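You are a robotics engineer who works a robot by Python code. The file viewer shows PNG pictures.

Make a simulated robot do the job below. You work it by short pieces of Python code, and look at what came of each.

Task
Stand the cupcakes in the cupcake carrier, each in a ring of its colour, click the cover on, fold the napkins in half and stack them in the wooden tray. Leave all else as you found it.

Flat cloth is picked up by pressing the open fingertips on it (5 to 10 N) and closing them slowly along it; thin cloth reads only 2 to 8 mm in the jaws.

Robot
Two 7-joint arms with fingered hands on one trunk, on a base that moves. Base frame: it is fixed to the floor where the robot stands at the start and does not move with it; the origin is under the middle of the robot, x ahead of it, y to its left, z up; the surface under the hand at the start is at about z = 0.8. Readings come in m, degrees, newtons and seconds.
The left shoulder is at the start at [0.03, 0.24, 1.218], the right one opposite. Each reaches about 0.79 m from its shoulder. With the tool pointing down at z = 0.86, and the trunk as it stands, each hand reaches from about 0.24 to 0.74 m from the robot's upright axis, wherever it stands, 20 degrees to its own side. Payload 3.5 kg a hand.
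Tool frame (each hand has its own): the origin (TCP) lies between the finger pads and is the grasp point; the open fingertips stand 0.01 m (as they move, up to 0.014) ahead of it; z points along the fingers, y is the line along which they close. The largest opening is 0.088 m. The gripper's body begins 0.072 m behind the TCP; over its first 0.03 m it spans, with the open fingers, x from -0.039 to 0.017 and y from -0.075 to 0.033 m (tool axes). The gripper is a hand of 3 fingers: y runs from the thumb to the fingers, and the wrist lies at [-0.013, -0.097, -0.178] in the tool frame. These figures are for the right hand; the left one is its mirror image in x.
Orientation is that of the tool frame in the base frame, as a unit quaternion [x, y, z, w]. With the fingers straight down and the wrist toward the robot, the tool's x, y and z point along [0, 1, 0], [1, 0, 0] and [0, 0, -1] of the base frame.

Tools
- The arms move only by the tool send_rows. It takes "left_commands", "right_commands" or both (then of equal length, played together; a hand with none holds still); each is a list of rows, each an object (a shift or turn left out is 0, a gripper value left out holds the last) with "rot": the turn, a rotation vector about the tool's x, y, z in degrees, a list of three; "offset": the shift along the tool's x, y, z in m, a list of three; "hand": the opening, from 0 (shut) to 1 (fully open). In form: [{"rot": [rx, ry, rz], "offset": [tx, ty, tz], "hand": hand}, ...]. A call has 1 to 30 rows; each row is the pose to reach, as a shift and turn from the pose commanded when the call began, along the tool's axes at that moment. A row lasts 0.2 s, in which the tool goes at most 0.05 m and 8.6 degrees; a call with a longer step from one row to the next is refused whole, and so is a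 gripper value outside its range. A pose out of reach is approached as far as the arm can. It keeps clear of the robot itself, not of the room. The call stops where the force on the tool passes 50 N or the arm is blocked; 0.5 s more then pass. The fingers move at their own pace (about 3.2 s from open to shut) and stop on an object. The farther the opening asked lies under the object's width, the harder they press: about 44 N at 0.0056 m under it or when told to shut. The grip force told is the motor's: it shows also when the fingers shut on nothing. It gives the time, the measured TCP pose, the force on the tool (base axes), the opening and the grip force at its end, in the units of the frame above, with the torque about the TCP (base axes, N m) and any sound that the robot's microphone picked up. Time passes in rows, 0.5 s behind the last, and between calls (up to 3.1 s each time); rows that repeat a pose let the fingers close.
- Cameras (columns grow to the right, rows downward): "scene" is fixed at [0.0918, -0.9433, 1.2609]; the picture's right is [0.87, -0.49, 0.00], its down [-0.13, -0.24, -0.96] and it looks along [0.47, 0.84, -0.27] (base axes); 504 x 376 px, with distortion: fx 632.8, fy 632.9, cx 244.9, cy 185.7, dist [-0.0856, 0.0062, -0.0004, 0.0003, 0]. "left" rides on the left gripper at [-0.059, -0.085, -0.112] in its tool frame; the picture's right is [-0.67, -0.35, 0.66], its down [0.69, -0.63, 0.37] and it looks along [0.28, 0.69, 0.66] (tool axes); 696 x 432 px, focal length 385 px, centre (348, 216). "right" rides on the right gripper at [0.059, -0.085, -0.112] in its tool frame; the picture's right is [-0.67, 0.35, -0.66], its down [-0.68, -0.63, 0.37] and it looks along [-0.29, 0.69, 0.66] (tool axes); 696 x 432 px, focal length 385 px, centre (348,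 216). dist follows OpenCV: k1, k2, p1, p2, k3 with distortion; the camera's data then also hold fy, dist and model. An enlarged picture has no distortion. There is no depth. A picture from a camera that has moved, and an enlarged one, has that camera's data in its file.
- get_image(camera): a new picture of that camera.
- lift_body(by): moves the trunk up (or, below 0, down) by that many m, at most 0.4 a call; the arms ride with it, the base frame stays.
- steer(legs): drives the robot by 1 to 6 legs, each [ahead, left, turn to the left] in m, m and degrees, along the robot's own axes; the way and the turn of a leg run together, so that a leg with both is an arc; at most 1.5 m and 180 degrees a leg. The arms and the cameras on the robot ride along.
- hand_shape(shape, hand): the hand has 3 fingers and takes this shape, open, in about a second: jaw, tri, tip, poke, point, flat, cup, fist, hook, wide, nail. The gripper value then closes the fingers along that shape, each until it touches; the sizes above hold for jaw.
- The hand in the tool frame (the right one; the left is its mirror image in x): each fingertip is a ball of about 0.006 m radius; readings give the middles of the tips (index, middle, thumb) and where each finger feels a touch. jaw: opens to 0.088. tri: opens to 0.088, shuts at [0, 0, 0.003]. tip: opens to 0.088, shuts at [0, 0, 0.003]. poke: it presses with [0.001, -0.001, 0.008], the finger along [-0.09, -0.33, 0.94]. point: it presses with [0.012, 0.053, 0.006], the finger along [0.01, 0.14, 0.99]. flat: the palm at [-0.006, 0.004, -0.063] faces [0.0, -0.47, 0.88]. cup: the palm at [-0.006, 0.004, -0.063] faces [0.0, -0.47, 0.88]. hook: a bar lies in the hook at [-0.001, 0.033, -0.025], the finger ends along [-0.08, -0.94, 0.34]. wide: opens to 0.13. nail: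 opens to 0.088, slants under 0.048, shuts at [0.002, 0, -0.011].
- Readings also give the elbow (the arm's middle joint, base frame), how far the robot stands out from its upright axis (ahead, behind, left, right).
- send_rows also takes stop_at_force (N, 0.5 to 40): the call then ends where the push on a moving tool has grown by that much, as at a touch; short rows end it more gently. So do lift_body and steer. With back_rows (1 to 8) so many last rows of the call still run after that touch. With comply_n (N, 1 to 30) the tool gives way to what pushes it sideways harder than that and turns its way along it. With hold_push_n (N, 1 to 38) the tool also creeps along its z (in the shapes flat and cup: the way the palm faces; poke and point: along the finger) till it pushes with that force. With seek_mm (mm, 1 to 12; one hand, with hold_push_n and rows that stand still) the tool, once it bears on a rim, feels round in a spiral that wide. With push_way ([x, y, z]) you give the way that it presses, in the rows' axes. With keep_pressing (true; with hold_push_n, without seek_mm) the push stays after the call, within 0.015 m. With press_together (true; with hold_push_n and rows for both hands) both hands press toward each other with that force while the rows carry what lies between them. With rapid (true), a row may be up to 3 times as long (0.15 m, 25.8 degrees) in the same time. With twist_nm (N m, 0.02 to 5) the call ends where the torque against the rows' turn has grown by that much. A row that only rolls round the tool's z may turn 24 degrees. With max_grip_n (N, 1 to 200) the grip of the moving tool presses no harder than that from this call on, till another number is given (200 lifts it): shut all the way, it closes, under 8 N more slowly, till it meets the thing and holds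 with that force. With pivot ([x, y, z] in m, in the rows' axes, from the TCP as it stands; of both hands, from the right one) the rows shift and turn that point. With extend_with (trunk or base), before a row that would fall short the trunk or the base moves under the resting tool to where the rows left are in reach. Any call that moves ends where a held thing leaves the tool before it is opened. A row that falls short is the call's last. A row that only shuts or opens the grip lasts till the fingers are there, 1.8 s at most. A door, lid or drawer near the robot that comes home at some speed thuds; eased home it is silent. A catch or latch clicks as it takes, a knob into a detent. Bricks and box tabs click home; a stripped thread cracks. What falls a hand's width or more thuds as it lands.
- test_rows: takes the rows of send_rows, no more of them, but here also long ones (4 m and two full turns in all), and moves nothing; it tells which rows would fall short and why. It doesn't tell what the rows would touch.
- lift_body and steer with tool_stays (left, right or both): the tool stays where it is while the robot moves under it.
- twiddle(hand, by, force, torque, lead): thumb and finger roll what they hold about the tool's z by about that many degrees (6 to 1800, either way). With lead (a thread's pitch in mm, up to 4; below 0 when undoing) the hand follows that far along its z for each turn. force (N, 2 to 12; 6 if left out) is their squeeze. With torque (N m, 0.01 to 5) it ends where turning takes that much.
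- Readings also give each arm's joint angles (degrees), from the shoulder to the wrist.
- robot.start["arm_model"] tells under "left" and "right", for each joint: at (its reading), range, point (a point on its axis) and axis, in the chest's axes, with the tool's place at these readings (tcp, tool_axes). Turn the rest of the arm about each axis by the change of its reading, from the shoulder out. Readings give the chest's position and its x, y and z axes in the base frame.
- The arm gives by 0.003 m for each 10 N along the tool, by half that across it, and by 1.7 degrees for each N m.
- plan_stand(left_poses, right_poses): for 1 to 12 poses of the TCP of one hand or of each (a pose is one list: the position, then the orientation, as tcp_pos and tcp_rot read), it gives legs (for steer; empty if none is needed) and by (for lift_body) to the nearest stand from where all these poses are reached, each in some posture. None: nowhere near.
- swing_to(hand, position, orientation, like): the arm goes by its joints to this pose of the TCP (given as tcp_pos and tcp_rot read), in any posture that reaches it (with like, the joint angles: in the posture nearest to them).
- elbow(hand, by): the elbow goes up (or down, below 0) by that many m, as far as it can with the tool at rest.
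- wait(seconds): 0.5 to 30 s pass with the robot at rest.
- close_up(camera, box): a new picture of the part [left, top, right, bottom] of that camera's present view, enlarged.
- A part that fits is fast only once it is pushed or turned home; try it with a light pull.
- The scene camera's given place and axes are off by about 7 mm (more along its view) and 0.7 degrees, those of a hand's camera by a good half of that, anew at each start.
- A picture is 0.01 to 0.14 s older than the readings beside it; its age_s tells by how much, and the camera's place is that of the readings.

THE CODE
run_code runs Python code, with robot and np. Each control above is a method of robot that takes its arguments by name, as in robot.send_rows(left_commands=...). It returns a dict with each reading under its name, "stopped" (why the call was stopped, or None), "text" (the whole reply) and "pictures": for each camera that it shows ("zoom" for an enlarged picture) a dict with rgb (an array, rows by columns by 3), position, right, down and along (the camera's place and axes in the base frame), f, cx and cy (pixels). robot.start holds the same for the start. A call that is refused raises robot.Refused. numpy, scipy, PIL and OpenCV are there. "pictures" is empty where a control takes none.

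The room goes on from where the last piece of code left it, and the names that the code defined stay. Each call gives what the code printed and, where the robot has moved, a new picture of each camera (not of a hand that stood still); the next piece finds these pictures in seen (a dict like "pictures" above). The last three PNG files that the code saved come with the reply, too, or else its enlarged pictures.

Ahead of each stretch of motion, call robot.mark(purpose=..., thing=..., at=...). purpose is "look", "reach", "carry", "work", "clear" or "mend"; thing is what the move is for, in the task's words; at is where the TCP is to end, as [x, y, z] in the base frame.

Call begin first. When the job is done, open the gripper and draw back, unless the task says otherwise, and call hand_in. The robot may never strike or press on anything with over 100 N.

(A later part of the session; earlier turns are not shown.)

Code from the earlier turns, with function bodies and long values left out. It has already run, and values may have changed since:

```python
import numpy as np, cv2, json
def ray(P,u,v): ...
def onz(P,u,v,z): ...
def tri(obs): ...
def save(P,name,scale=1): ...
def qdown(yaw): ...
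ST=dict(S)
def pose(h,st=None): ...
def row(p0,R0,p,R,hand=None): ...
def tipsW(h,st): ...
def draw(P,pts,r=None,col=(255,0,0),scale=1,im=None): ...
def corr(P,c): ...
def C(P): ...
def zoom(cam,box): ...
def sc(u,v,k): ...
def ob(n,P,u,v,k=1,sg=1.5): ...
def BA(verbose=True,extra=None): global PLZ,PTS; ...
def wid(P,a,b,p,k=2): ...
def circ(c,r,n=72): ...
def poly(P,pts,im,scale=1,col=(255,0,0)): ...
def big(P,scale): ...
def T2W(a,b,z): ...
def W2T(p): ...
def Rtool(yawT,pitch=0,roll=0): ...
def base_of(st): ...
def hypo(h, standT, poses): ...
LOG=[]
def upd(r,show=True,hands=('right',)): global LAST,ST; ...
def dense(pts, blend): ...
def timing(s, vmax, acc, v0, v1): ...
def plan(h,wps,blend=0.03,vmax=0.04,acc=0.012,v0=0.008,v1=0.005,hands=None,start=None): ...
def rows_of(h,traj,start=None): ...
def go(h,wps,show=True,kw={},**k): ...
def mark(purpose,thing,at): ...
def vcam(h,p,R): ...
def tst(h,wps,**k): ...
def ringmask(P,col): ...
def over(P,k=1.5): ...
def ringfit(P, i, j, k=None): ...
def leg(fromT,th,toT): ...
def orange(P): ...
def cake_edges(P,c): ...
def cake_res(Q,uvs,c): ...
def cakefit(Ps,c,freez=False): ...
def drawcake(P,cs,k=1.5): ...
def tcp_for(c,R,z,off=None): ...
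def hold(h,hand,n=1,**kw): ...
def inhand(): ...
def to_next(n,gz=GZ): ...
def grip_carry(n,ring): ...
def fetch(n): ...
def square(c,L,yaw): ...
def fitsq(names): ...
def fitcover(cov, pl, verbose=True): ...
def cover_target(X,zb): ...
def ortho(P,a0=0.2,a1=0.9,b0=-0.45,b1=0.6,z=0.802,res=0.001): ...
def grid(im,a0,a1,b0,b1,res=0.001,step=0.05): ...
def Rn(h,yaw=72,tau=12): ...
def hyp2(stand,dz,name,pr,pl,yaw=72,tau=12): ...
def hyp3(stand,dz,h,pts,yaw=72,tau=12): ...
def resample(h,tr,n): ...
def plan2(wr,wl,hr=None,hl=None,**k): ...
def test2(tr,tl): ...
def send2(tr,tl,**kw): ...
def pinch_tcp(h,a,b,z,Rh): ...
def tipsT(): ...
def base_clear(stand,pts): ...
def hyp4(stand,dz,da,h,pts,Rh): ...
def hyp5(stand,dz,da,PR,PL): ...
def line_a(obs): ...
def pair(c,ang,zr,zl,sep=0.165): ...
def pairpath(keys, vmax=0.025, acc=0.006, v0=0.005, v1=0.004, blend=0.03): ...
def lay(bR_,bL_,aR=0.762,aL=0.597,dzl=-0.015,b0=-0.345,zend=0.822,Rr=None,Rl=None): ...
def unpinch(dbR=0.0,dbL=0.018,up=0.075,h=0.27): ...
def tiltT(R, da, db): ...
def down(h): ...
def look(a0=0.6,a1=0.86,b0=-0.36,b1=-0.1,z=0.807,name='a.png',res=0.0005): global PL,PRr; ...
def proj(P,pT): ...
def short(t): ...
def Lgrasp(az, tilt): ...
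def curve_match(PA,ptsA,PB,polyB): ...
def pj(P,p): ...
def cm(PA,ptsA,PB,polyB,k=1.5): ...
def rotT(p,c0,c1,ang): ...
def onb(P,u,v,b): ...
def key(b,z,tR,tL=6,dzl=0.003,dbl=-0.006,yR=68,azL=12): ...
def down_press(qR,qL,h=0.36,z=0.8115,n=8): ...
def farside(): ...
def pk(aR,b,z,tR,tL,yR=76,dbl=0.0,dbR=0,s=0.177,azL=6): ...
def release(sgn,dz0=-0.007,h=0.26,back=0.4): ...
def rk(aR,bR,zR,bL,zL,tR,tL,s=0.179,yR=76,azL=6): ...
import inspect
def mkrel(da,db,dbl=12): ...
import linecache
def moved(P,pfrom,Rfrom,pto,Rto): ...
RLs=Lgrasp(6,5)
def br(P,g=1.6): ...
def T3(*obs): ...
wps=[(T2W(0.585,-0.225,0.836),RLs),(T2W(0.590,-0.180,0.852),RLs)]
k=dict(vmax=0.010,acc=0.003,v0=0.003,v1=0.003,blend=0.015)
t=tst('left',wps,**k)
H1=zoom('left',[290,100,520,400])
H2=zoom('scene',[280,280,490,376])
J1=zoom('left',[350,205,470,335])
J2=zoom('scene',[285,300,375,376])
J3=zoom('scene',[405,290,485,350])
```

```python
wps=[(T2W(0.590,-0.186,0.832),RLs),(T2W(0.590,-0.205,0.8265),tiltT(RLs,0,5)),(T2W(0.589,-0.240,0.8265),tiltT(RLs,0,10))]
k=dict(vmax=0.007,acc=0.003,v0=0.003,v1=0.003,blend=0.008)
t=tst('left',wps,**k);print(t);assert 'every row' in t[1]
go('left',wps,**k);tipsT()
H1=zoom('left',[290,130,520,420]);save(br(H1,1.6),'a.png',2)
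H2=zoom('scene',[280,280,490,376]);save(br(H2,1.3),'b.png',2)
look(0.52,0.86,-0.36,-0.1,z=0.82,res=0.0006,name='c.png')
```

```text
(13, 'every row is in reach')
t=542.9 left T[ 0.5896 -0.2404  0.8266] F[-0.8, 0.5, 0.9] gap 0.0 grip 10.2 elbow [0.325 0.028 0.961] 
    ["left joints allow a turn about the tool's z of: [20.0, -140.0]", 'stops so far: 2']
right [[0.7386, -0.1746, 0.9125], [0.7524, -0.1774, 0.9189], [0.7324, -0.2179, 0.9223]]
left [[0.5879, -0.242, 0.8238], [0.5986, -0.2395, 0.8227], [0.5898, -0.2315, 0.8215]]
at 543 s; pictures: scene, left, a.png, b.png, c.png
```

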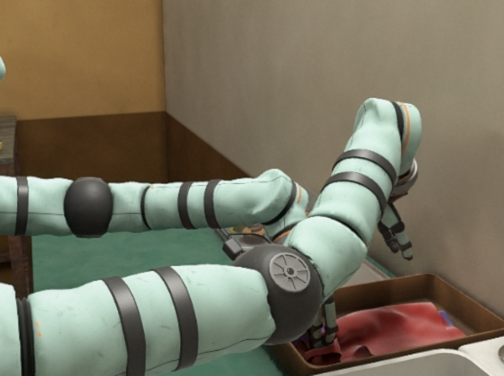

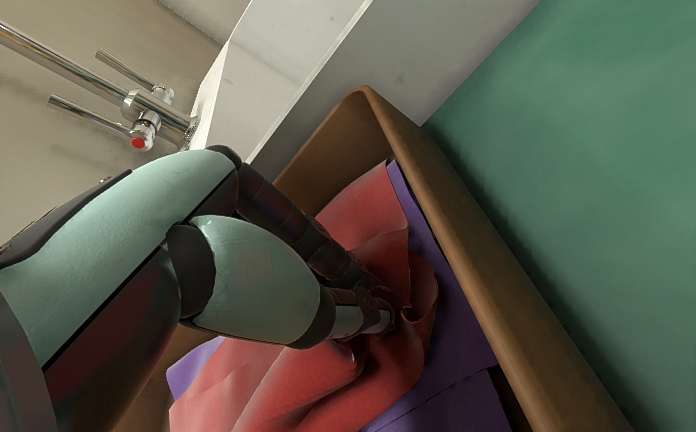

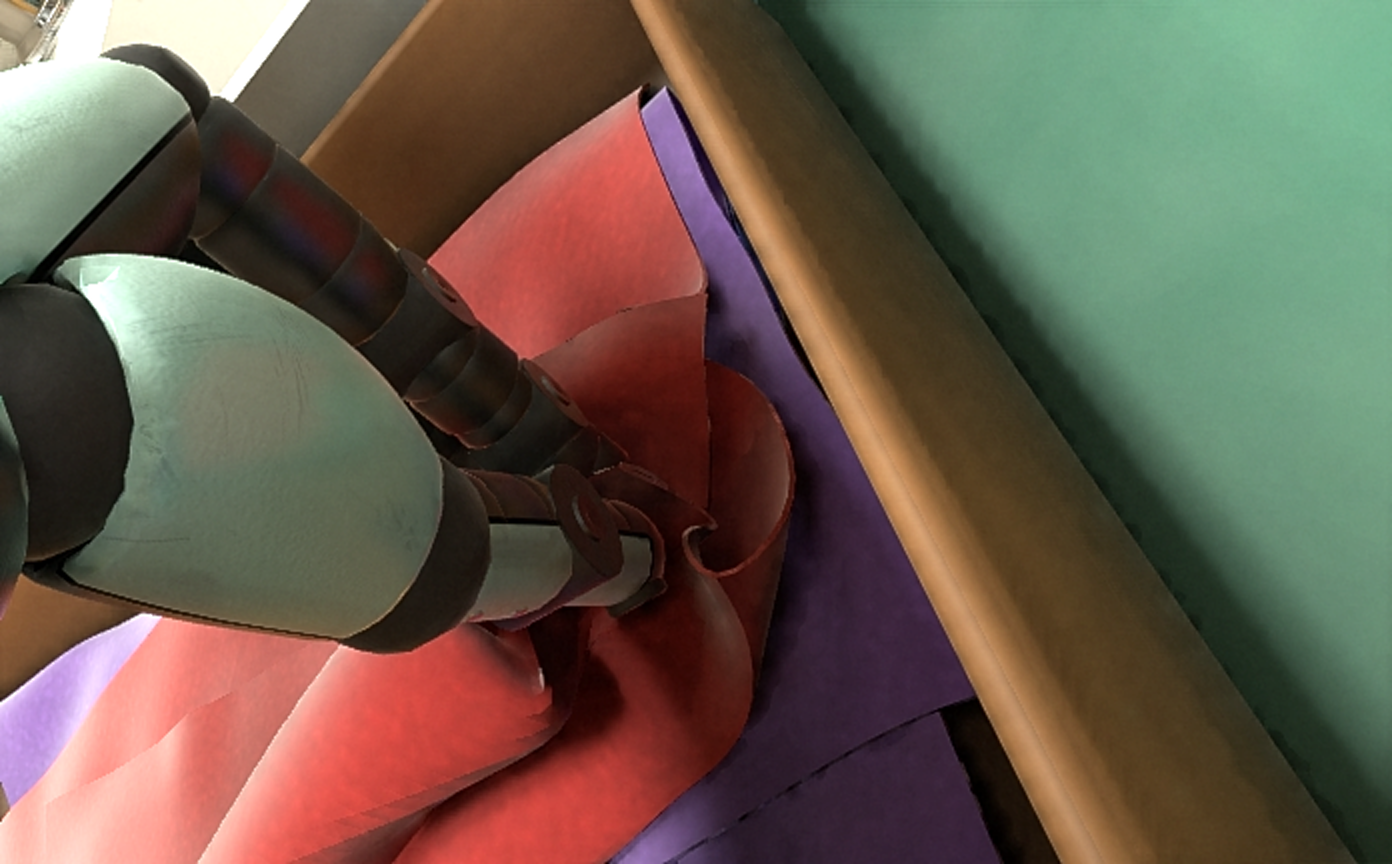

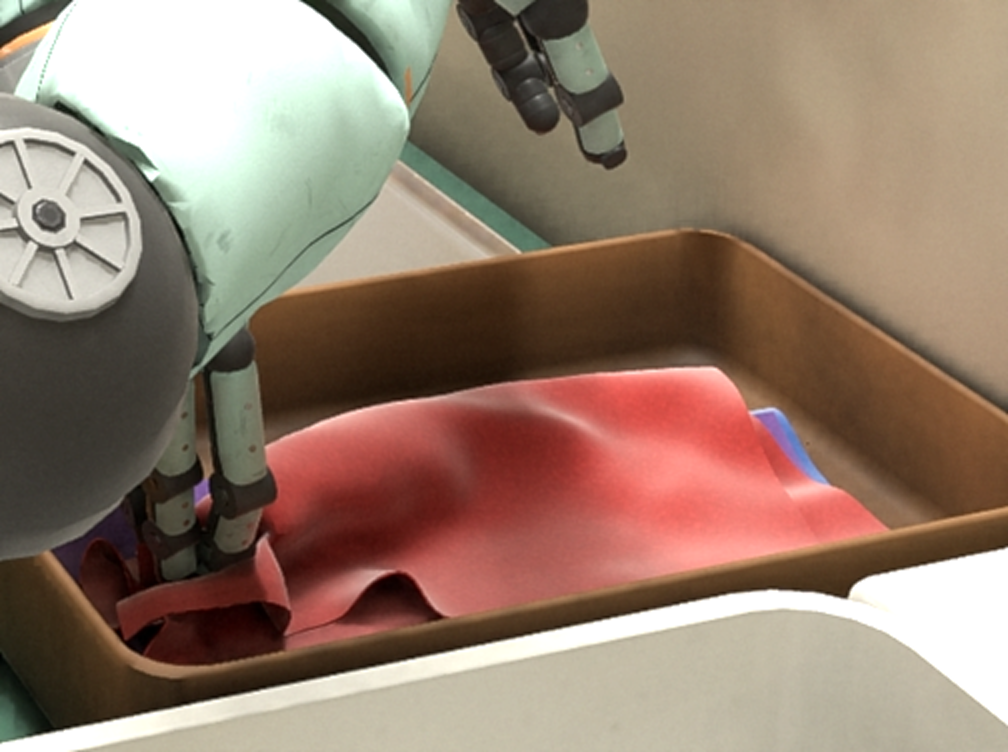

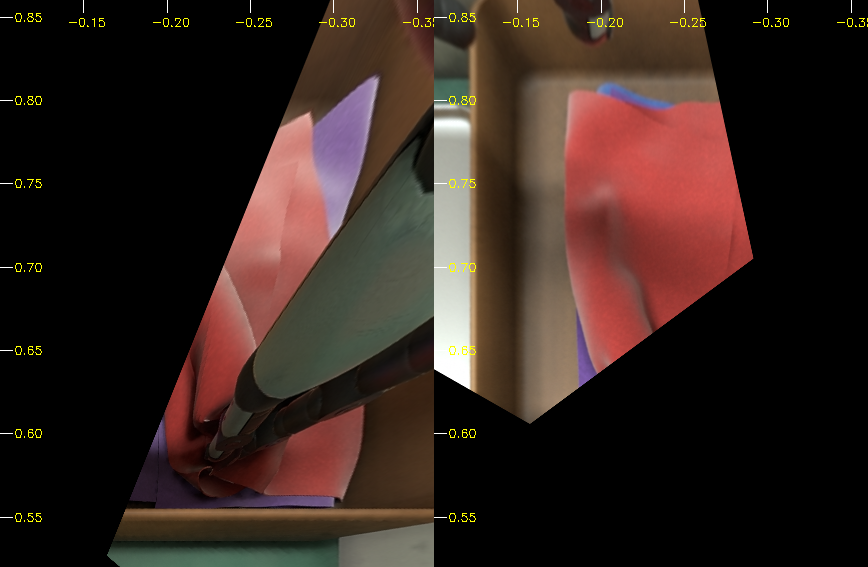

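```python
import types
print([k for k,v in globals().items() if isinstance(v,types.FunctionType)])
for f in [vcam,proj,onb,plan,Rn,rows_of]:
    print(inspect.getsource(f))
for i,L_ in enumerate(LOG):
    if 'time' in L_ and 'right_tcp_pos' in L_ and 'left_tcp_pos' in L_:
        pr,pl=W2T(np.array(L_['right_tcp_pos'])),W2T(np.array(L_['left_tcp_pos']))
        if max(pr[2],pl[2])>1.1 and L_['time']>330:
            print(i,L_['time'],pr.round(3),pl.round(3),'elb',W2T(np.array(L_['right_elbow'])).round(2),W2T(np.array(L_['left_elbow'])).round(2),L_.get('trunk travel left (down, up)'),L_['right_joint angles'],L_['left_joint angles'])
print(ST['trunk travel left (down, up)'],ST['right_joint angles'],ST['left_joint angles'],ST['robot x, y, heading'])
```

```text
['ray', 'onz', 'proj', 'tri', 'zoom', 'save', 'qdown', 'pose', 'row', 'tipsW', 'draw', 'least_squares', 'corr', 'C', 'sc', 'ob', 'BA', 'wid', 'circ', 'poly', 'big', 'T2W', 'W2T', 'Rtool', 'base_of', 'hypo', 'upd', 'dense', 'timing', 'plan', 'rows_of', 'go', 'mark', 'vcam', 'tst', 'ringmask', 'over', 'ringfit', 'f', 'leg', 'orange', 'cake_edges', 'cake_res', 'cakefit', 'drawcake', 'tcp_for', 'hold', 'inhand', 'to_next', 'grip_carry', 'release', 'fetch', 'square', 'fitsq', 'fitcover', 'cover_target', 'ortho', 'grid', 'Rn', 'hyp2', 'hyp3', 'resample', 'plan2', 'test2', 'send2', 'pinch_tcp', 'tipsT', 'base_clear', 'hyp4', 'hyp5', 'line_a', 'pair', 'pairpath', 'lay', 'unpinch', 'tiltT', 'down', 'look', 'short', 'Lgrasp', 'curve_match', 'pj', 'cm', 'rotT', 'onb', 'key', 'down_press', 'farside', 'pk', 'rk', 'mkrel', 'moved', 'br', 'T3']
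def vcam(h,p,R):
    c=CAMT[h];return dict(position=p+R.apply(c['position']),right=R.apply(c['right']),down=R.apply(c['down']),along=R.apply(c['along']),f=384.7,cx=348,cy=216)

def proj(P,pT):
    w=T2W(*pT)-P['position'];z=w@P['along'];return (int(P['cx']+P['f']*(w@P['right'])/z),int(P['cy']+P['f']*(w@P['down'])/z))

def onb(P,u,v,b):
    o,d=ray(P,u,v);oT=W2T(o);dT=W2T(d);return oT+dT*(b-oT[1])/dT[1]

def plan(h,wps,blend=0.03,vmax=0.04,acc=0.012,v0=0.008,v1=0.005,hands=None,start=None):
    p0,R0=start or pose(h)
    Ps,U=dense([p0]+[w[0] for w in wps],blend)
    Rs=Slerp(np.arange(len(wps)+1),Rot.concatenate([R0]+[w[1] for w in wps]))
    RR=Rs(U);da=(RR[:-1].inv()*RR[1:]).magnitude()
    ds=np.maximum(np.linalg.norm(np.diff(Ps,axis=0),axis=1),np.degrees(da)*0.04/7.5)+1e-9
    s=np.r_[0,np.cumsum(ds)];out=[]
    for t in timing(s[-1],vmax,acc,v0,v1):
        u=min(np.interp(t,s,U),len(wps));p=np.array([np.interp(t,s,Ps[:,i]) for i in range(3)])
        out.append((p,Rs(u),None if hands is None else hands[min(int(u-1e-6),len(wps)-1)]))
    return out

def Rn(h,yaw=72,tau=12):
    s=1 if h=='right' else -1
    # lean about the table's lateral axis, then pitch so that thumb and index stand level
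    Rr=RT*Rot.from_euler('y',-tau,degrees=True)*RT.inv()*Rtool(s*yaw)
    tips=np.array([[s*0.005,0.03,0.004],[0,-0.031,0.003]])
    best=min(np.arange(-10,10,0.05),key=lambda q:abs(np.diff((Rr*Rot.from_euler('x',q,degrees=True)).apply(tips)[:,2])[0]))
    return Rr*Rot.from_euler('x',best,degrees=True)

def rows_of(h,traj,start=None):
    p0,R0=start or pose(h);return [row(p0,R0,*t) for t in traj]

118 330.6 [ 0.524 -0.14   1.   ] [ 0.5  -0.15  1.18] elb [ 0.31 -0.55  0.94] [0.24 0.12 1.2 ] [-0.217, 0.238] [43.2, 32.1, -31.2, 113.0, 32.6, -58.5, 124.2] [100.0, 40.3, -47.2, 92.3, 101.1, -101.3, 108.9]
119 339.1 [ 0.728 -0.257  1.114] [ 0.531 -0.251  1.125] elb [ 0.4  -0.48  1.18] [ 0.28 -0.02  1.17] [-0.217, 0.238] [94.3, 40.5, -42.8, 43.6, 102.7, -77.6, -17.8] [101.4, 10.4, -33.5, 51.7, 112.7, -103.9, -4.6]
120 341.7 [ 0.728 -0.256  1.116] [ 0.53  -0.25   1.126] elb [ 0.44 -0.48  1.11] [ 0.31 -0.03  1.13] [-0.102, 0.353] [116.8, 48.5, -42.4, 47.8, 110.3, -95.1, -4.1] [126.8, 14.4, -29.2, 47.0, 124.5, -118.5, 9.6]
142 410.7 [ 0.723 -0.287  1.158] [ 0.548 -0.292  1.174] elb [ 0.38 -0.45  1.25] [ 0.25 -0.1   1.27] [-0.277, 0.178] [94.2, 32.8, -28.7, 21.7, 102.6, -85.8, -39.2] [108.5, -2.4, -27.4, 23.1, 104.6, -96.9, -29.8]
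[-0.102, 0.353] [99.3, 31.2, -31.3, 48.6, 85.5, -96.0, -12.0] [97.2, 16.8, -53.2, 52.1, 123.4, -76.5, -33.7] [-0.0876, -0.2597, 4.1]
at 543 s; pictures: none, as the robot has not moved
```

```python
for i in range(104,126):
    L_=LOG[i]
    pr,pl=W2T(np.array(L_['right_tcp_pos'])),W2T(np.array(L_['left_tcp_pos']))
    print(i,L_['time'],pr.round(3),pl.round(3),'elb',W2T(np.array(L_['right_elbow'])).round(2),W2T(np.array(L_['left_elbow'])).round(2),L_.get('trunk travel left (down, up)'),L_.get('robot x, y, heading'),'\n     ',L_['right_joint angles'],L_['left_joint angles'],L_['right_finger_gap'],L_['left_finger_gap'],L_['stopped'])
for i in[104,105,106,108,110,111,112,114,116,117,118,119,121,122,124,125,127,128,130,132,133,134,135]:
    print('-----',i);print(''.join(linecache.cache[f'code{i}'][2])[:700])
```

```text
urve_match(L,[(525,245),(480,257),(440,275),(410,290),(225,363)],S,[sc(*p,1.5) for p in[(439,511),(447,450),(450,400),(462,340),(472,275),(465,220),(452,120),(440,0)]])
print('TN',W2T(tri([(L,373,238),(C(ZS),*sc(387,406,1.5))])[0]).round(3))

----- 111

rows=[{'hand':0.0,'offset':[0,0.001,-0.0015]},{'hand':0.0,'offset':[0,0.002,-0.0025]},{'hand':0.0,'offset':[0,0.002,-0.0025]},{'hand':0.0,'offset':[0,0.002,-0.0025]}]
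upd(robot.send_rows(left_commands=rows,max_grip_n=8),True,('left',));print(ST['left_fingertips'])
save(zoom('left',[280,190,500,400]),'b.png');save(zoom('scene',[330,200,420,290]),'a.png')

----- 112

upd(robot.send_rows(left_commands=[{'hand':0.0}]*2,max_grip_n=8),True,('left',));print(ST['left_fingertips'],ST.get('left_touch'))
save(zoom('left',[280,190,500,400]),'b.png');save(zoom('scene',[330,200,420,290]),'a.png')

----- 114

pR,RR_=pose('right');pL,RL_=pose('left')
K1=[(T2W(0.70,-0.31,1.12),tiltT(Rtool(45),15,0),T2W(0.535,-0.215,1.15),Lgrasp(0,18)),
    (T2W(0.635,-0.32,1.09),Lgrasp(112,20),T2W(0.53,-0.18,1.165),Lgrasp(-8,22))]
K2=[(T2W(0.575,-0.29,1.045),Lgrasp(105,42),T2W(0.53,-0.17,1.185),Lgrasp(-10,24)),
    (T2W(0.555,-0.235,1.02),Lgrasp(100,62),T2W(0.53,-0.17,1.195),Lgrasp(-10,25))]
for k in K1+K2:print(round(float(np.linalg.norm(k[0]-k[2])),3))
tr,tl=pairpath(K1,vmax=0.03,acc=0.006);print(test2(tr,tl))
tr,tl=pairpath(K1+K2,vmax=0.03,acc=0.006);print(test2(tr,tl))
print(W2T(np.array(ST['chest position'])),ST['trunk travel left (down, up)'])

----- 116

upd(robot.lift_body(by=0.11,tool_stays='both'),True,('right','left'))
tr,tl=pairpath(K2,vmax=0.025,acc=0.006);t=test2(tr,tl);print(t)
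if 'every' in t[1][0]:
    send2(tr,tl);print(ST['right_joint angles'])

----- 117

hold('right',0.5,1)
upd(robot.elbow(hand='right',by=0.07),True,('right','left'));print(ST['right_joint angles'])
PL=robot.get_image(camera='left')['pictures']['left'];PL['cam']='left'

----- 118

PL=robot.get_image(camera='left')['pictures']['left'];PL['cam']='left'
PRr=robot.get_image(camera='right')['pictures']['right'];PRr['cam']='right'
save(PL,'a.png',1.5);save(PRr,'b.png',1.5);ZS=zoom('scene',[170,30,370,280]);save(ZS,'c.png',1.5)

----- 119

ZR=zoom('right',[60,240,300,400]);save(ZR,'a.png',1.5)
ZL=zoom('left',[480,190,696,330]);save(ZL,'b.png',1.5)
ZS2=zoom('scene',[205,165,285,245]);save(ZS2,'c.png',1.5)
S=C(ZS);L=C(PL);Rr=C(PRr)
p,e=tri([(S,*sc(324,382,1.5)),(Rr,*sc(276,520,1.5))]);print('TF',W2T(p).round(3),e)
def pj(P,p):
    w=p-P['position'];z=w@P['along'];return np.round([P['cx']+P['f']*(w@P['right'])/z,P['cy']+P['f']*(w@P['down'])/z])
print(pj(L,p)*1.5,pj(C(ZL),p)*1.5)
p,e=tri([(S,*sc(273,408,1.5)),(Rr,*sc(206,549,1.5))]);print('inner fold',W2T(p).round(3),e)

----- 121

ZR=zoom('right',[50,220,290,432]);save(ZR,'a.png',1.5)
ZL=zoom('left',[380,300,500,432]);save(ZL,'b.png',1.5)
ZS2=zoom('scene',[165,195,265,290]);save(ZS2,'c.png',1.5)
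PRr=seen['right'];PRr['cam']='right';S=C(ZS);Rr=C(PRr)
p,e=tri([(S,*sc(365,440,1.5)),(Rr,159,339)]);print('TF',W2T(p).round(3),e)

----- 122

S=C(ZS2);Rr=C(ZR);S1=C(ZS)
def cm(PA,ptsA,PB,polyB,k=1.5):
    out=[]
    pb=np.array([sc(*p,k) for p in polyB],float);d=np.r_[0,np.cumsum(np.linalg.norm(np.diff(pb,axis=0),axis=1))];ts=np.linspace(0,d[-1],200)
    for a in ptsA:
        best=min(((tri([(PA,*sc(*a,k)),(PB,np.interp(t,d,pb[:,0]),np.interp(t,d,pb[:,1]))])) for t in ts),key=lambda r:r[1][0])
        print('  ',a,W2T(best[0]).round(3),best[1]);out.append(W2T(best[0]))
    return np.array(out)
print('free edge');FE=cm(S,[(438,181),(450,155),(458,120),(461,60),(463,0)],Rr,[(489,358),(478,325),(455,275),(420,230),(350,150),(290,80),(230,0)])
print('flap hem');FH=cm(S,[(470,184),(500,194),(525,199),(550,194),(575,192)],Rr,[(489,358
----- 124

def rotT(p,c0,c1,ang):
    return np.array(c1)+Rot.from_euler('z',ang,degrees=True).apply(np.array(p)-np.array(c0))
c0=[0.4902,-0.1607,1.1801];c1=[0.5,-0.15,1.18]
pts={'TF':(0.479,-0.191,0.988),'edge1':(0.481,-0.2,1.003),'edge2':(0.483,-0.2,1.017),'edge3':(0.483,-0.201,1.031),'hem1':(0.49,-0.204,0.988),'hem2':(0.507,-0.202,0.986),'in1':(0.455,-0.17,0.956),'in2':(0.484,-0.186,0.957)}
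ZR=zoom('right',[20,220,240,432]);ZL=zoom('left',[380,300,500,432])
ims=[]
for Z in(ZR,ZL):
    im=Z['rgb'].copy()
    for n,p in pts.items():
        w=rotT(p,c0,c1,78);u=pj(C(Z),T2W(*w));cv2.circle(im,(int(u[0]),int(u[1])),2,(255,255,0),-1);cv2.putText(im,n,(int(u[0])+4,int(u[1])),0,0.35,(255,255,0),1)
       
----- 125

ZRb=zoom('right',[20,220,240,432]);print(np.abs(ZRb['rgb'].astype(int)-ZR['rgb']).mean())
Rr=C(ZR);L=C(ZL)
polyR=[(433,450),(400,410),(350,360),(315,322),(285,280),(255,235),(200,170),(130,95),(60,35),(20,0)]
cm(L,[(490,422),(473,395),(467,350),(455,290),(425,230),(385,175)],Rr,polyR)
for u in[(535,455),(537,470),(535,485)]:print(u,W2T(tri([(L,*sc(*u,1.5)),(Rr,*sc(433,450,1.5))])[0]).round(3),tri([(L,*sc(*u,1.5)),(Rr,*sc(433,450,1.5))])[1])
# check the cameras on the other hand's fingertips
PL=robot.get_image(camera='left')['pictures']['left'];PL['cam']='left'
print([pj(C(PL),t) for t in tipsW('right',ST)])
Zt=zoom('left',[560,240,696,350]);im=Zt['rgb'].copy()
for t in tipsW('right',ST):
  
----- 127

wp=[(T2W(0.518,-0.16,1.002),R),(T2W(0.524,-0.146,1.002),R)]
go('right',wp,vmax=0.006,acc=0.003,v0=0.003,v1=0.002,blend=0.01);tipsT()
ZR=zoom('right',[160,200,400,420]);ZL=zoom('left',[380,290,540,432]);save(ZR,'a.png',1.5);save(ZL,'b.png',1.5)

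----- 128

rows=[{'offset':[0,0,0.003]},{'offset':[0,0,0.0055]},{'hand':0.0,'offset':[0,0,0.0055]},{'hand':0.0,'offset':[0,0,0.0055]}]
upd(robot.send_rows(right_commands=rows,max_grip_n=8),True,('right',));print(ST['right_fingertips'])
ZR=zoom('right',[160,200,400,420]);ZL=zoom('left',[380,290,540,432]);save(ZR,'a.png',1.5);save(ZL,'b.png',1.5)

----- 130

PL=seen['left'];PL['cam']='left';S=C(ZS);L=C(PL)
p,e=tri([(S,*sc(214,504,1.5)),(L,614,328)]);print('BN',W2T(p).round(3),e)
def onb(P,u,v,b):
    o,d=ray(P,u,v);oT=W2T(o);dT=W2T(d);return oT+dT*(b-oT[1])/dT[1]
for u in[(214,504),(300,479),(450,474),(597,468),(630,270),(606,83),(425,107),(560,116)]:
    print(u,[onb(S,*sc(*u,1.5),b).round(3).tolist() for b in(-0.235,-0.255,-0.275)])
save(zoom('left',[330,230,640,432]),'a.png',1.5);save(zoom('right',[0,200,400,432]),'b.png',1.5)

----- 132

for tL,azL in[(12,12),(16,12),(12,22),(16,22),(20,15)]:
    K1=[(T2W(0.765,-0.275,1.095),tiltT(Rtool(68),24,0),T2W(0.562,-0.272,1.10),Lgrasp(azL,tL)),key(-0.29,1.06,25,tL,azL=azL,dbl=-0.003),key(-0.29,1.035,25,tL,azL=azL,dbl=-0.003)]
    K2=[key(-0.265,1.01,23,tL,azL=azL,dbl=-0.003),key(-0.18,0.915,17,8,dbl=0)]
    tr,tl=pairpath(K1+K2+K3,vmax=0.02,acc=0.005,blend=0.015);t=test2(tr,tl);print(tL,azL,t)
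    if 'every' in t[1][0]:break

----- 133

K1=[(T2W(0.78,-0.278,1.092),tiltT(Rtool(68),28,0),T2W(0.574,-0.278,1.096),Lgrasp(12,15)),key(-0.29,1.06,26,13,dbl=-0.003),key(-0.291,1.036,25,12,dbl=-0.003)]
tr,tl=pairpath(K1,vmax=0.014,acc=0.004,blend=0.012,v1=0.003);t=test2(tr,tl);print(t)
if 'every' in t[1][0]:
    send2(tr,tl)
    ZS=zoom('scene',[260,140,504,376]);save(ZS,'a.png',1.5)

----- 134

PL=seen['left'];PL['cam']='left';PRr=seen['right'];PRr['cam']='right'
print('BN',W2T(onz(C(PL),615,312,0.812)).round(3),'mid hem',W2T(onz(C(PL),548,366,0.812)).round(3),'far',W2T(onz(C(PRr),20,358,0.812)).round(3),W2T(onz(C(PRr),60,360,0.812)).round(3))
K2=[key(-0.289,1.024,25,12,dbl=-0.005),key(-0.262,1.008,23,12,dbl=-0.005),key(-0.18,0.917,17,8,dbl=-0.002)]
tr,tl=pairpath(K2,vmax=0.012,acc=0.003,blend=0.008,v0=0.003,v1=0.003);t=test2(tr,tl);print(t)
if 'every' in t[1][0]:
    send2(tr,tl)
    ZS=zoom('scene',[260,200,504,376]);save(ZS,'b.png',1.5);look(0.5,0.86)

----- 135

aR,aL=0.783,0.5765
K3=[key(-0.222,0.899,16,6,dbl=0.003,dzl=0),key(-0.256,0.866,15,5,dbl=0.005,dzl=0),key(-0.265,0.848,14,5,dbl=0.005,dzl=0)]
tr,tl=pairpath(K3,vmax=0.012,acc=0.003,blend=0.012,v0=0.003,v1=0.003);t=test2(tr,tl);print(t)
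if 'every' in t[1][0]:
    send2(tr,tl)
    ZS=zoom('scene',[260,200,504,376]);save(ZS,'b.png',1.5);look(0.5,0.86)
at 543 s; pictures: none, as the robot has not moved
```

```python
for i in range(100,124):
    L_=LOG[i]
    pr,pl=W2T(np.array(L_['right_tcp_pos'])),W2T(np.array(L_['left_tcp_pos']))
    print(i,L_['time'],pr.round(3),pl.round(3),'elb',W2T(np.array(L_['right_elbow'])).round(2),W2T(np.array(L_['left_elbow'])).round(2),L_.get('trunk travel left (down, up)'),L_.get('robot x, y, heading'),'\n     ',L_['right_joint angles'],L_['left_joint angles'],L_['right_finger_gap'],L_['left_finger_gap'],L_['stopped'])
```

```text
100 270.6 [ 0.781 -0.266  0.814] [ 0.597 -0.265  0.815] elb [ 0.45 -0.41  1.  ] [ 0.31 -0.01  0.92] [-0.107, 0.347] [-0.0876, -0.2598, 4.1] 
      [96.6, 27.1, -6.8, 14.1, 75.0, -78.3, -36.5] [89.5, 7.3, -46.7, 68.3, 63.3, -86.3, 55.4] 0.0 0.0304 None
101 272.5 [ 0.781 -0.266  0.814] [ 0.602 -0.268  0.816] elb [ 0.45 -0.41  1.  ] [ 0.31 -0.01  0.93] [-0.107, 0.347] [-0.0876, -0.2598, 4.1] 
      [96.5, 27.1, -6.8, 14.2, 75.0, -78.3, -36.4] [90.1, 6.6, -46.6, 66.4, 62.9, -85.1, 54.4] 0.0 0.0 None
102 278.3 [ 0.773 -0.271  1.052] [ 0.6   -0.27   1.072] elb [ 0.45 -0.44  1.04] [ 0.32 -0.05  1.08] [-0.107, 0.347] [-0.0876, -0.2598, 4.1] 
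      [102.2, 35.5, -7.4, 47.0, 77.7, -99.0, -12.3] [119.4, 8.1, -33.0, 53.7, 83.0, -105.2, 56.4] 0.0 0.0 None
103 285.4 [ 0.686 -0.271  1.14 ] [ 0.51  -0.209  1.01 ] elb [ 0.42 -0.33  1.07] [0.29 0.09 0.92] [-0.107, 0.347] [-0.0876, -0.2598, 4.1] 
      [113.5, 14.6, 3.4, 54.6, 38.8, -160.2, 123.5] [83.2, 24.3, -30.3, 115.9, 72.9, -90.8, -15.6] 0.0 0.0432 None
104 288.4 [ 0.686 -0.271  1.14 ] [ 0.64  -0.264  0.973] elb [ 0.42 -0.33  1.07] [0.31 0.02 0.93] [-0.107, 0.347] [-0.0876, -0.2598, 4.1] 
      [113.3, 14.5, 3.4, 54.7, 38.8, -160.2, 123.5] [88.5, 12.9, -41.7, 85.1, 42.3, -61.6, -27.6] 0.0 0.0396 None
105 289.7 [ 0.686 -0.271  1.14 ] [ 0.638 -0.267  0.973] elb [ 0.42 -0.33  1.07] [0.31 0.02 0.93] [-0.107, 0.347] [-0.0876, -0.2598, 4.1] 
      [113.3, 14.5, 3.4, 54.7, 38.8, -160.2, 123.5] [88.6, 12.5, -41.8, 85.2, 42.1, -62.0, -27.1] 0.0 0.012 None
106 291.8 [ 0.686 -0.271  1.14 ] [ 0.638 -0.267  0.973] elb [ 0.42 -0.33  1.07] [0.31 0.02 0.93] [-0.107, 0.347] [-0.0876, -0.2598, 4.1] 
      [113.3, 14.5, 3.4, 54.7, 38.8, -160.2, 123.5] [88.6, 12.5, -41.8, 85.2, 42.1, -62.0, -27.1] 0.0 0.0 None
107 297.5 [ 0.745 -0.269  1.13 ] [ 0.552 -0.259  1.135] elb [ 0.44 -0.43  1.08] [ 0.31 -0.04  1.14] [-0.107, 0.347] [-0.0876, -0.2597, 4.1] 
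      [109.5, 34.6, -1.3, 47.7, 77.4, -109.4, -6.5] [127.8, 11.5, -27.1, 41.4, 117.1, -113.6, -4.2] 0.0 0.0 None
108 300.9 [ 0.635 -0.32   1.089] [ 0.529 -0.18   1.165] elb [ 0.44 -0.53  1.01] [0.31 0.02 1.13] [-0.107, 0.347] [-0.0876, -0.2598, 4.1] 
      [91.4, 48.6, -4.1, 82.1, 114.8, -138.3, 85.2] [123.2, 21.6, -21.5, 50.9, 133.3, -127.8, -10.8] 0.0 0.0 None
109 303.5 [ 0.635 -0.32   1.088] [ 0.53  -0.18   1.164] elb [ 0.39 -0.51  1.05] [0.28 0.02 1.16] [-0.217, 0.237] [-0.0876, -0.2598, 4.1] 
      [68.0, 34.0, 2.3, 80.7, 90.2, -123.1, 63.5] [97.1, 15.7, -20.1, 57.6, 119.1, -118.2, -23.8] 0.0 0.0 None
110 306.1 [ 0.554 -0.235  1.022] [ 0.529 -0.169  1.195] elb [ 0.28 -0.48  0.9 ] [0.28 0.02 1.18] [-0.217, 0.237] [-0.0876, -0.2598, 4.1] 
      [40.4, 13.2, 10.1, 106.9, 76.6, -93.9, 75.6] [99.7, 17.4, -18.5, 56.8, 120.8, -119.6, -26.2] 0.0 0.0 None
111 309.1 [ 0.555 -0.235  1.022] [ 0.529 -0.169  1.196] elb [ 0.28 -0.48  0.9 ] [0.28 0.02 1.18] [-0.217, 0.238] [-0.0876, -0.2598, 4.1] 
      [40.6, 13.4, 10.1, 106.6, 76.7, -93.9, 75.6] [99.7, 17.5, -18.5, 56.9, 120.8, -119.6, -26.2] 0.044 0.0 None
112 310.4 [ 0.555 -0.236  1.022] [ 0.529 -0.169  1.196] elb [ 0.31 -0.6   0.97] [0.27 0.02 1.18] [-0.217, 0.238] [-0.0876, -0.2597, 4.1] 
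      [41.6, 43.0, -14.4, 106.5, 79.4, -61.3, 82.8] [99.6, 17.5, -18.5, 57.0, 120.8, -119.5, -26.3] 0.044 0.0 None
113 317.4 [ 0.52  -0.295  1.019] [ 0.49  -0.161  1.18 ] elb [ 0.27 -0.66  0.97] [0.27 0.02 1.21] [-0.217, 0.238] [-0.0876, -0.2598, 4.1] 
      [30.5, 51.0, -7.4, 115.6, 86.8, -59.7, 80.0] [104.6, 19.2, -29.0, 37.8, 145.8, -128.8, 24.3] 0.044 0.0 None
114 322.9 [ 0.535 -0.295  1.019] [ 0.5  -0.15  1.18] elb [ 0.25 -0.64  0.94] [0.24 0.12 1.2 ] [-0.217, 0.238] [-0.0876, -0.2598, 4.1] 
      [26.5, 43.9, -4.9, 119.8, 67.1, -57.8, 94.8] [100.0, 40.3, -47.2, 92.2, 101.2, -101.3, 108.9] 0.0224 0.0 None
115 323.9 [ 0.536 -0.295  1.02 ] [ 0.5  -0.15  1.18] elb [ 0.27 -0.7   1.02] [0.24 0.12 1.2 ] [-0.217, 0.238] [-0.0876, -0.2597, 4.1] 
      [32.2, 64.3, -21.9, 120.1, 56.2, -37.8, 111.1] [99.9, 40.2, -47.2, 92.3, 101.1, -101.2, 108.9] 0.0224 0.0 None
116 326.0 [ 0.52  -0.182  1.001] [ 0.5  -0.15  1.18] elb [ 0.3  -0.59  0.94] [0.24 0.12 1.2 ] [-0.217, 0.238] [-0.0876, -0.2598, 4.1] 
      [39.5, 39.5, -28.9, 118.2, 37.1, -56.9, 124.0] [100.0, 40.3, -47.2, 92.3, 101.1, -101.2, 108.9] 0.0224 0.0 None
117 327.8 [ 0.524 -0.145  1.002] [ 0.5  -0.15  1.18] elb [ 0.31 -0.55  0.94] [0.24 0.12 1.2 ] [-0.217, 0.238] [-0.0876, -0.2598, 4.1] 
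      [42.9, 33.0, -30.9, 113.8, 33.4, -58.5, 124.2] [100.0, 40.3, -47.2, 92.3, 101.1, -101.3, 108.9] 0.0224 0.0 None
118 330.6 [ 0.524 -0.14   1.   ] [ 0.5  -0.15  1.18] elb [ 0.31 -0.55  0.94] [0.24 0.12 1.2 ] [-0.217, 0.238] [-0.0876, -0.2598, 4.1] 
      [43.2, 32.1, -31.2, 113.0, 32.6, -58.5, 124.2] [100.0, 40.3, -47.2, 92.3, 101.1, -101.3, 108.9] 0.0 0.0 None
119 339.1 [ 0.728 -0.257  1.114] [ 0.531 -0.251  1.125] elb [ 0.4  -0.48  1.18] [ 0.28 -0.02  1.17] [-0.217, 0.238] [-0.0876, -0.2598, 4.1] 
      [94.3, 40.5, -42.8, 43.6, 102.7, -77.6, -17.8] [101.4, 10.4, -33.5, 51.7, 112.7, -103.9, -4.6] 0.0 0.0 None
120 341.7 [ 0.728 -0.256  1.116] [ 0.53  -0.25   1.126] elb [ 0.44 -0.48  1.11] [ 0.31 -0.03  1.13] [-0.102, 0.353] [-0.0877, -0.2598, 4.1] 
      [116.8, 48.5, -42.4, 47.8, 110.3, -95.1, -4.1] [126.8, 14.4, -29.2, 47.0, 124.5, -118.5, 9.6] 0.0 0.0 None
121 344.6 [ 0.784 -0.291  1.034] [ 0.578 -0.295  1.038] elb [ 0.45 -0.5   1.06] [ 0.32 -0.06  1.08] [-0.102, 0.353] [-0.0876, -0.2598, 4.1] 
      [105.0, 49.8, -38.8, 47.5, 103.5, -81.2, -20.5] [120.4, 6.1, -31.5, 42.8, 107.6, -102.4, -5.7] 0.0 0.0 None
122 348.5 [ 0.786 -0.179  0.917] [ 0.576 -0.181  0.92 ] elb [ 0.44 -0.38  1.04] [0.32 0.05 0.97] [-0.102, 0.353] [-0.0876, -0.2598, 4.1] 
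      [107.5, 27.7, -40.5, 20.5, 97.7, -70.6, -29.5] [96.2, 19.3, -31.9, 66.6, 109.0, -104.2, -5.9] 0.0 0.0 None
123 351.7 [ 0.781 -0.267  0.848] [ 0.576 -0.261  0.848] elb [ 0.45 -0.48  0.98] [ 0.32 -0.01  0.94] [-0.102, 0.353] [-0.0876, -0.2598, 4.1] 
      [91.0, 42.3, -40.8, 43.7, 102.4, -71.4, -25.5] [94.8, 7.6, -36.0, 57.1, 99.5, -94.5, -10.3] 0.0 0.0 None
at 543 s; pictures: none, as the robot has not moved
```

```python
mark('mend','red napkin',T2W(0.50,-0.15,1.18))
upd(robot.lift_body(by=0.115),True,('right','left'));print(ST['trunk travel left (down, up)'])
pR,RR_=pose('right');pL,RL_=pose('left')
wr=[(T2W(0.73,-0.29,1.08),tiltT(Rtool(60),15,0)),(T2W(0.66,-0.36,1.10),Lgrasp(112,20)),(T2W(0.575,-0.345,1.075),Lgrasp(100,45)),(T2W(0.53,-0.30,1.04),Lgrasp(88,64))]
wl=[(T2W(0.605,-0.215,1.02),Lgrasp(10,3)),(T2W(0.585,-0.185,1.11),Lgrasp(30,-5)),(T2W(0.54,-0.16,1.17),Lgrasp(65,-18)),(T2W(0.50,-0.15,1.19),Lgrasp(98,-25))]
K=[(a[0],a[1],b[0],b[1]) for a,b in zip(wr,wl)]
print([round(float(np.linalg.norm(k[0]-k[2])),3) for k in K])
tr,tl=pairpath(K,vmax=0.03,acc=0.006);t=test2(tr,tl);print(t)
save(zoom('scene',[250,200,504,376]),'a.png',1.5)
```

```text
t=544.8 right T[ 0.7398 -0.1951  0.9931] F[-1.5, 2.3, 1.3] gap 0.032 grip 0.0 elbow [ 0.4   -0.362  1.139] 
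t=544.8 left T[ 0.5928 -0.2407  0.8936] F[-0.2, -0.4, 1.2] gap 0.0 grip 10.2 elbow [ 0.296 -0.05   1.069] 
    ['left hand out of reach, approached as far as the arm can: row 1', 'stops so far: 2']
[-0.171, 0.283]
[0.158, 0.191, 0.211, 0.214]
(29, ['left hand would fall short: row 6, 7, 8 (row 6: the arm is stretched; short by 0.016 m and 1.0 degrees; another posture of the arm reaches the last pose; with extend_with the robot looks for a place from which the rows are in reach)'])
at 545 s; pictures: scene, right, left, a.png
```

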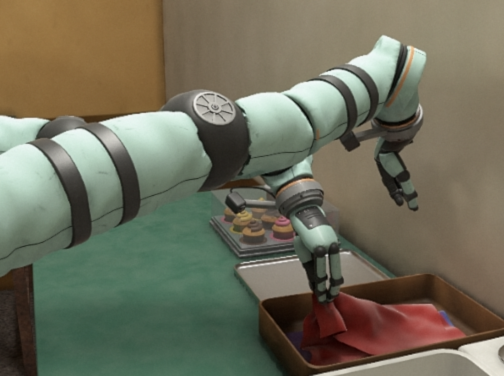

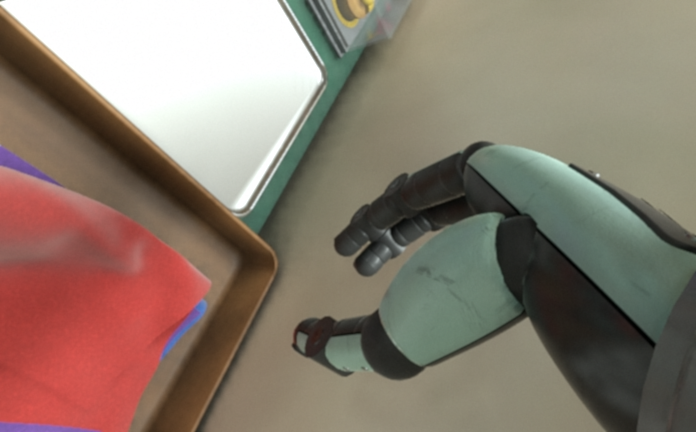

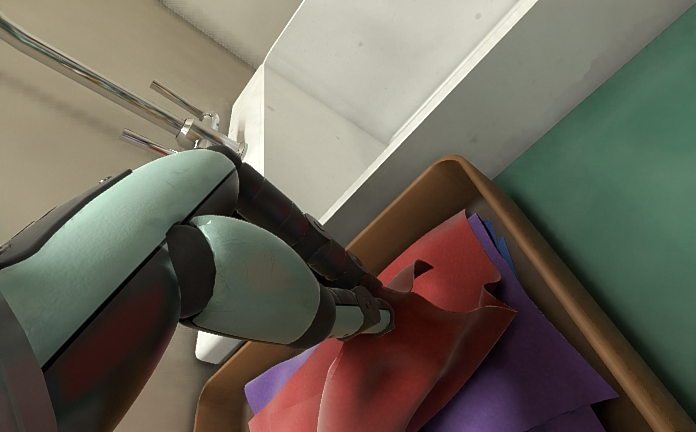

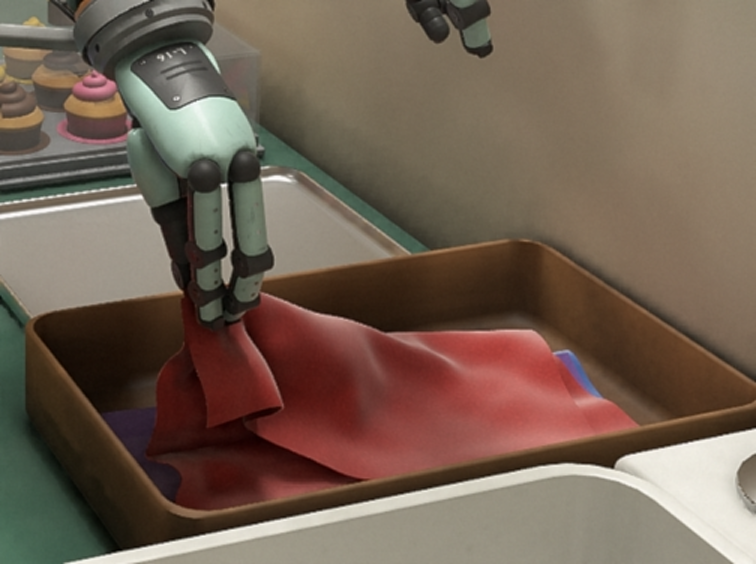

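```python
for wl in([(T2W(0.575,-0.21,1.02),Lgrasp(10,10)),(T2W(0.55,-0.185,1.11),Lgrasp(30,3)),(T2W(0.52,-0.16,1.165),Lgrasp(65,-12)),(T2W(0.50,-0.15,1.18),Lgrasp(98,-25))],
          [(T2W(0.57,-0.2,1.02),Lgrasp(15,14)),(T2W(0.535,-0.175,1.11),Lgrasp(35,5)),(T2W(0.505,-0.155,1.16),Lgrasp(70,-10)),(T2W(0.49,-0.15,1.175),Lgrasp(98,-22))]):
    wr=[(T2W(0.72,-0.29,1.06),tiltT(Rtool(60),18,0)),(T2W(0.65,-0.36,1.10),Lgrasp(112,20)),(T2W(0.575,-0.345,1.085),Lgrasp(100,42)),(T2W(0.53,-0.31,1.06),Lgrasp(90,58))]
    K=[(a[0],a[1],b[0],b[1]) for a,b in zip(wr,wl)]
    print([round(float(np.linalg.norm(k[0]-k[2])),3) for k in K])
    tr,tl=pairpath(K,vmax=0.03,acc=0.006);t=test2(tr,tl);print(t)
    if 'every' in t[1][0]:break
print(robot.start['arm_model']['right'])
```

```text
[0.17, 0.202, 0.209, 0.202]
(30, ['every row is in reach'])
{'at': [17.54, -4.55, -8.6, 121.68, 31.29, -121.94, 50.75], 'range': [[-66.0, 170.0], [-23.0, 147.0], [-147.0, 147.0], [2.0, 144.0], [-164.0, 164.0], [-164.0, 164.0], [-172.0, 172.0]], 'point': [[0.0383, -0.1734, 0.001], [0.0443, -0.2405, 0.0019], [0.0697, -0.2322, -0.0844], [0.1557, -0.2059, -0.2772], [0.2352, -0.1861, -0.2273], [0.3596, -0.1564, -0.0809], [0.3958, -0.1566, -0.1223]], 'axis': [[-0.0004, -0.9554, 0.2952], [-0.9531, -0.089, -0.2892], [0.2812, 0.0924, -0.9552], [0.253, -0.9673, -0.019], [0.6401, 0.1526, 0.753], [0.8336, -0.5483, 0.0668], [0.6579, -0.0037, -0.7531]], 'slides': [False, False, False, False, False, False, False], 'tcp': [0.4691, -0.1445, -0.2513], 'tool_axes': [[0.0009, 1.0, -0.0041], [0.9974, -0.0006, 0.0722], [0.0722, -0.0041, -0.9974]]}
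at 546 s; pictures: scene
```

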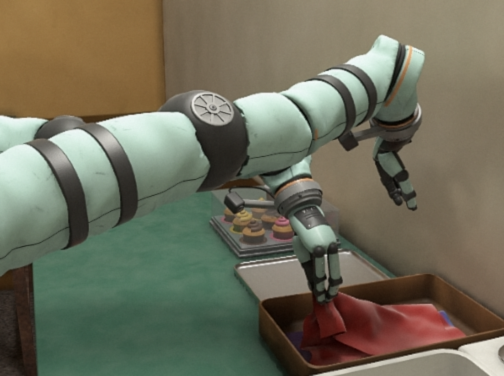

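```python
tr,tl=pairpath(K[:2],vmax=0.025,acc=0.006,v1=0.008);t=test2(tr,tl);print(t);assert 'every' in t[1][0]
send2(tr,tl)
upd(robot.lift_body(by=0.07),True,('right','left'));print(ST['trunk travel left (down, up)'])
ZS=zoom('scene',[200,70,470,376]);save(ZS,'a.png',2)
```

```text
(17, ['every row is in reach'])
t=550.1 right T[ 0.6454 -0.3605  1.1003] F[-0.8, 0.1, 0.2] gap 0.032 grip 0.2 elbow [ 0.39  -0.605  1.1  ] 
t=550.1 left T[ 0.5453 -0.185   1.1101] F[-0.1, -0.3, -0.3] gap 0.0 grip 10.2 elbow [0.276 0.058 1.188] 
    ["left joints allow a turn about the tool's z of: [30.0, -110.0]", "right joints allow a turn about the tool's z of: [100.0, -70.0]", 'stops so far: 2']
t=551.6 right T[ 0.6462 -0.3601  1.1693] F[-1.6, 1.1, 0.7] gap 0.032 grip 0.0 elbow [ 0.368 -0.602  1.196] 
t=551.6 left T[ 0.5456 -0.1848  1.1794] F[-0.6, 0.3, 0.9] gap 0.0 grip 10.6 elbow [0.264 0.016 1.231] 
    ['stops so far: 2']
[-0.241, 0.213]
at 552 s; pictures: scene, right, left, a.png
```

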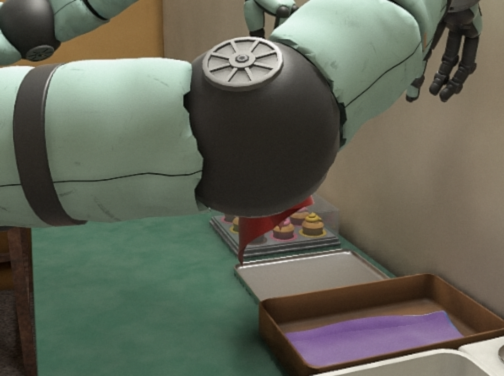

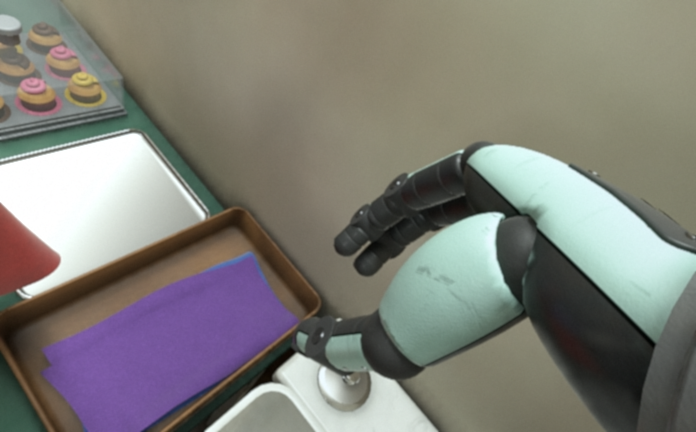

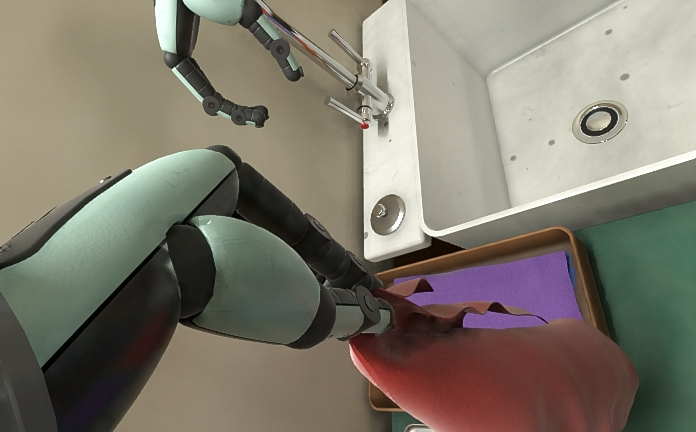

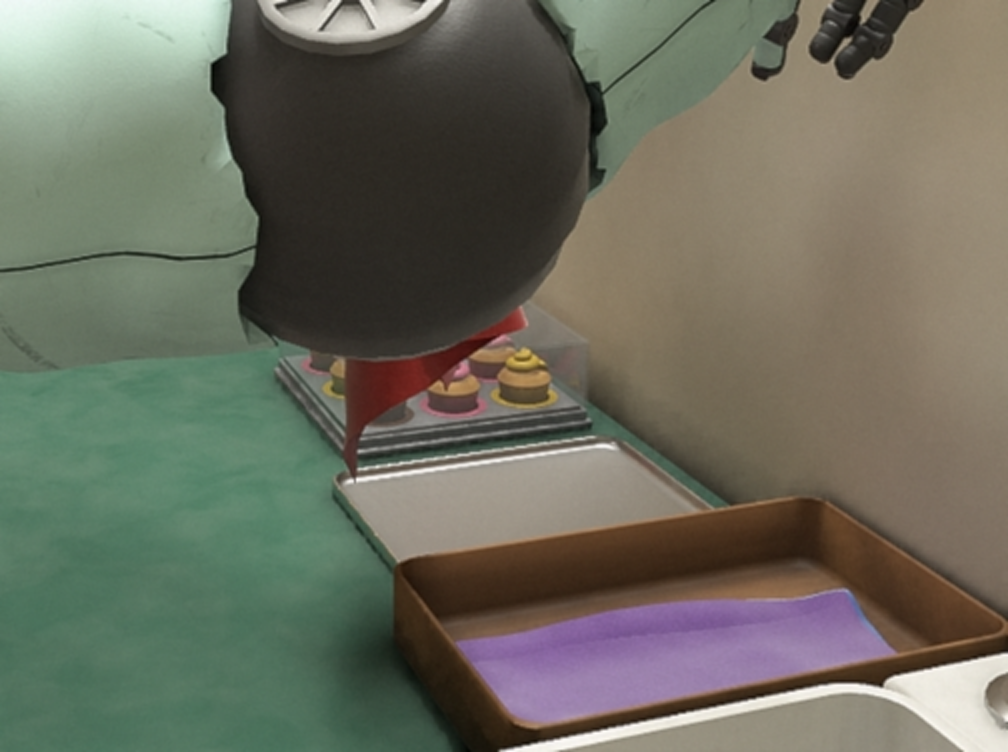

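```python
wr=[(T2W(0.585,-0.35,1.11),Lgrasp(100,42)),(T2W(0.53,-0.31,1.05),Lgrasp(88,62))]
wl=[(T2W(0.52,-0.165,1.19),Lgrasp(65,-12)),(T2W(0.50,-0.15,1.195),Lgrasp(98,-25))]
K=[(a[0],a[1],b[0],b[1]) for a,b in zip(wr,wl)]
tr,tl=pairpath(K,vmax=0.025,acc=0.006);t=test2(tr,tl);print(t);assert 'every' in t[1][0]
send2(tr,tl)
ZS=zoom('scene',[130,30,330,280]);save(ZS,'c.png',2)
```

```text
(16, ['every row is in reach'])
t=557.2 right T[ 0.5288 -0.3098  1.051 ] F[-0.8, -0.7, 0.0] gap 0.032 grip 0.0 elbow [ 0.267 -0.7    1.052] 
t=557.2 left T[ 0.499  -0.1498  1.1962] F[0.6, -0.2, 1.6] gap 0.0 grip 10.3 elbow [0.222 0.128 1.241] 
    ["left joints allow a turn about the tool's z of: [120.0, -80.0]", "right joints allow a turn about the tool's z of: [110.0, -30.0]", 'stops so far: 2']
at 557 s; pictures: scene, right, left, c.png
```

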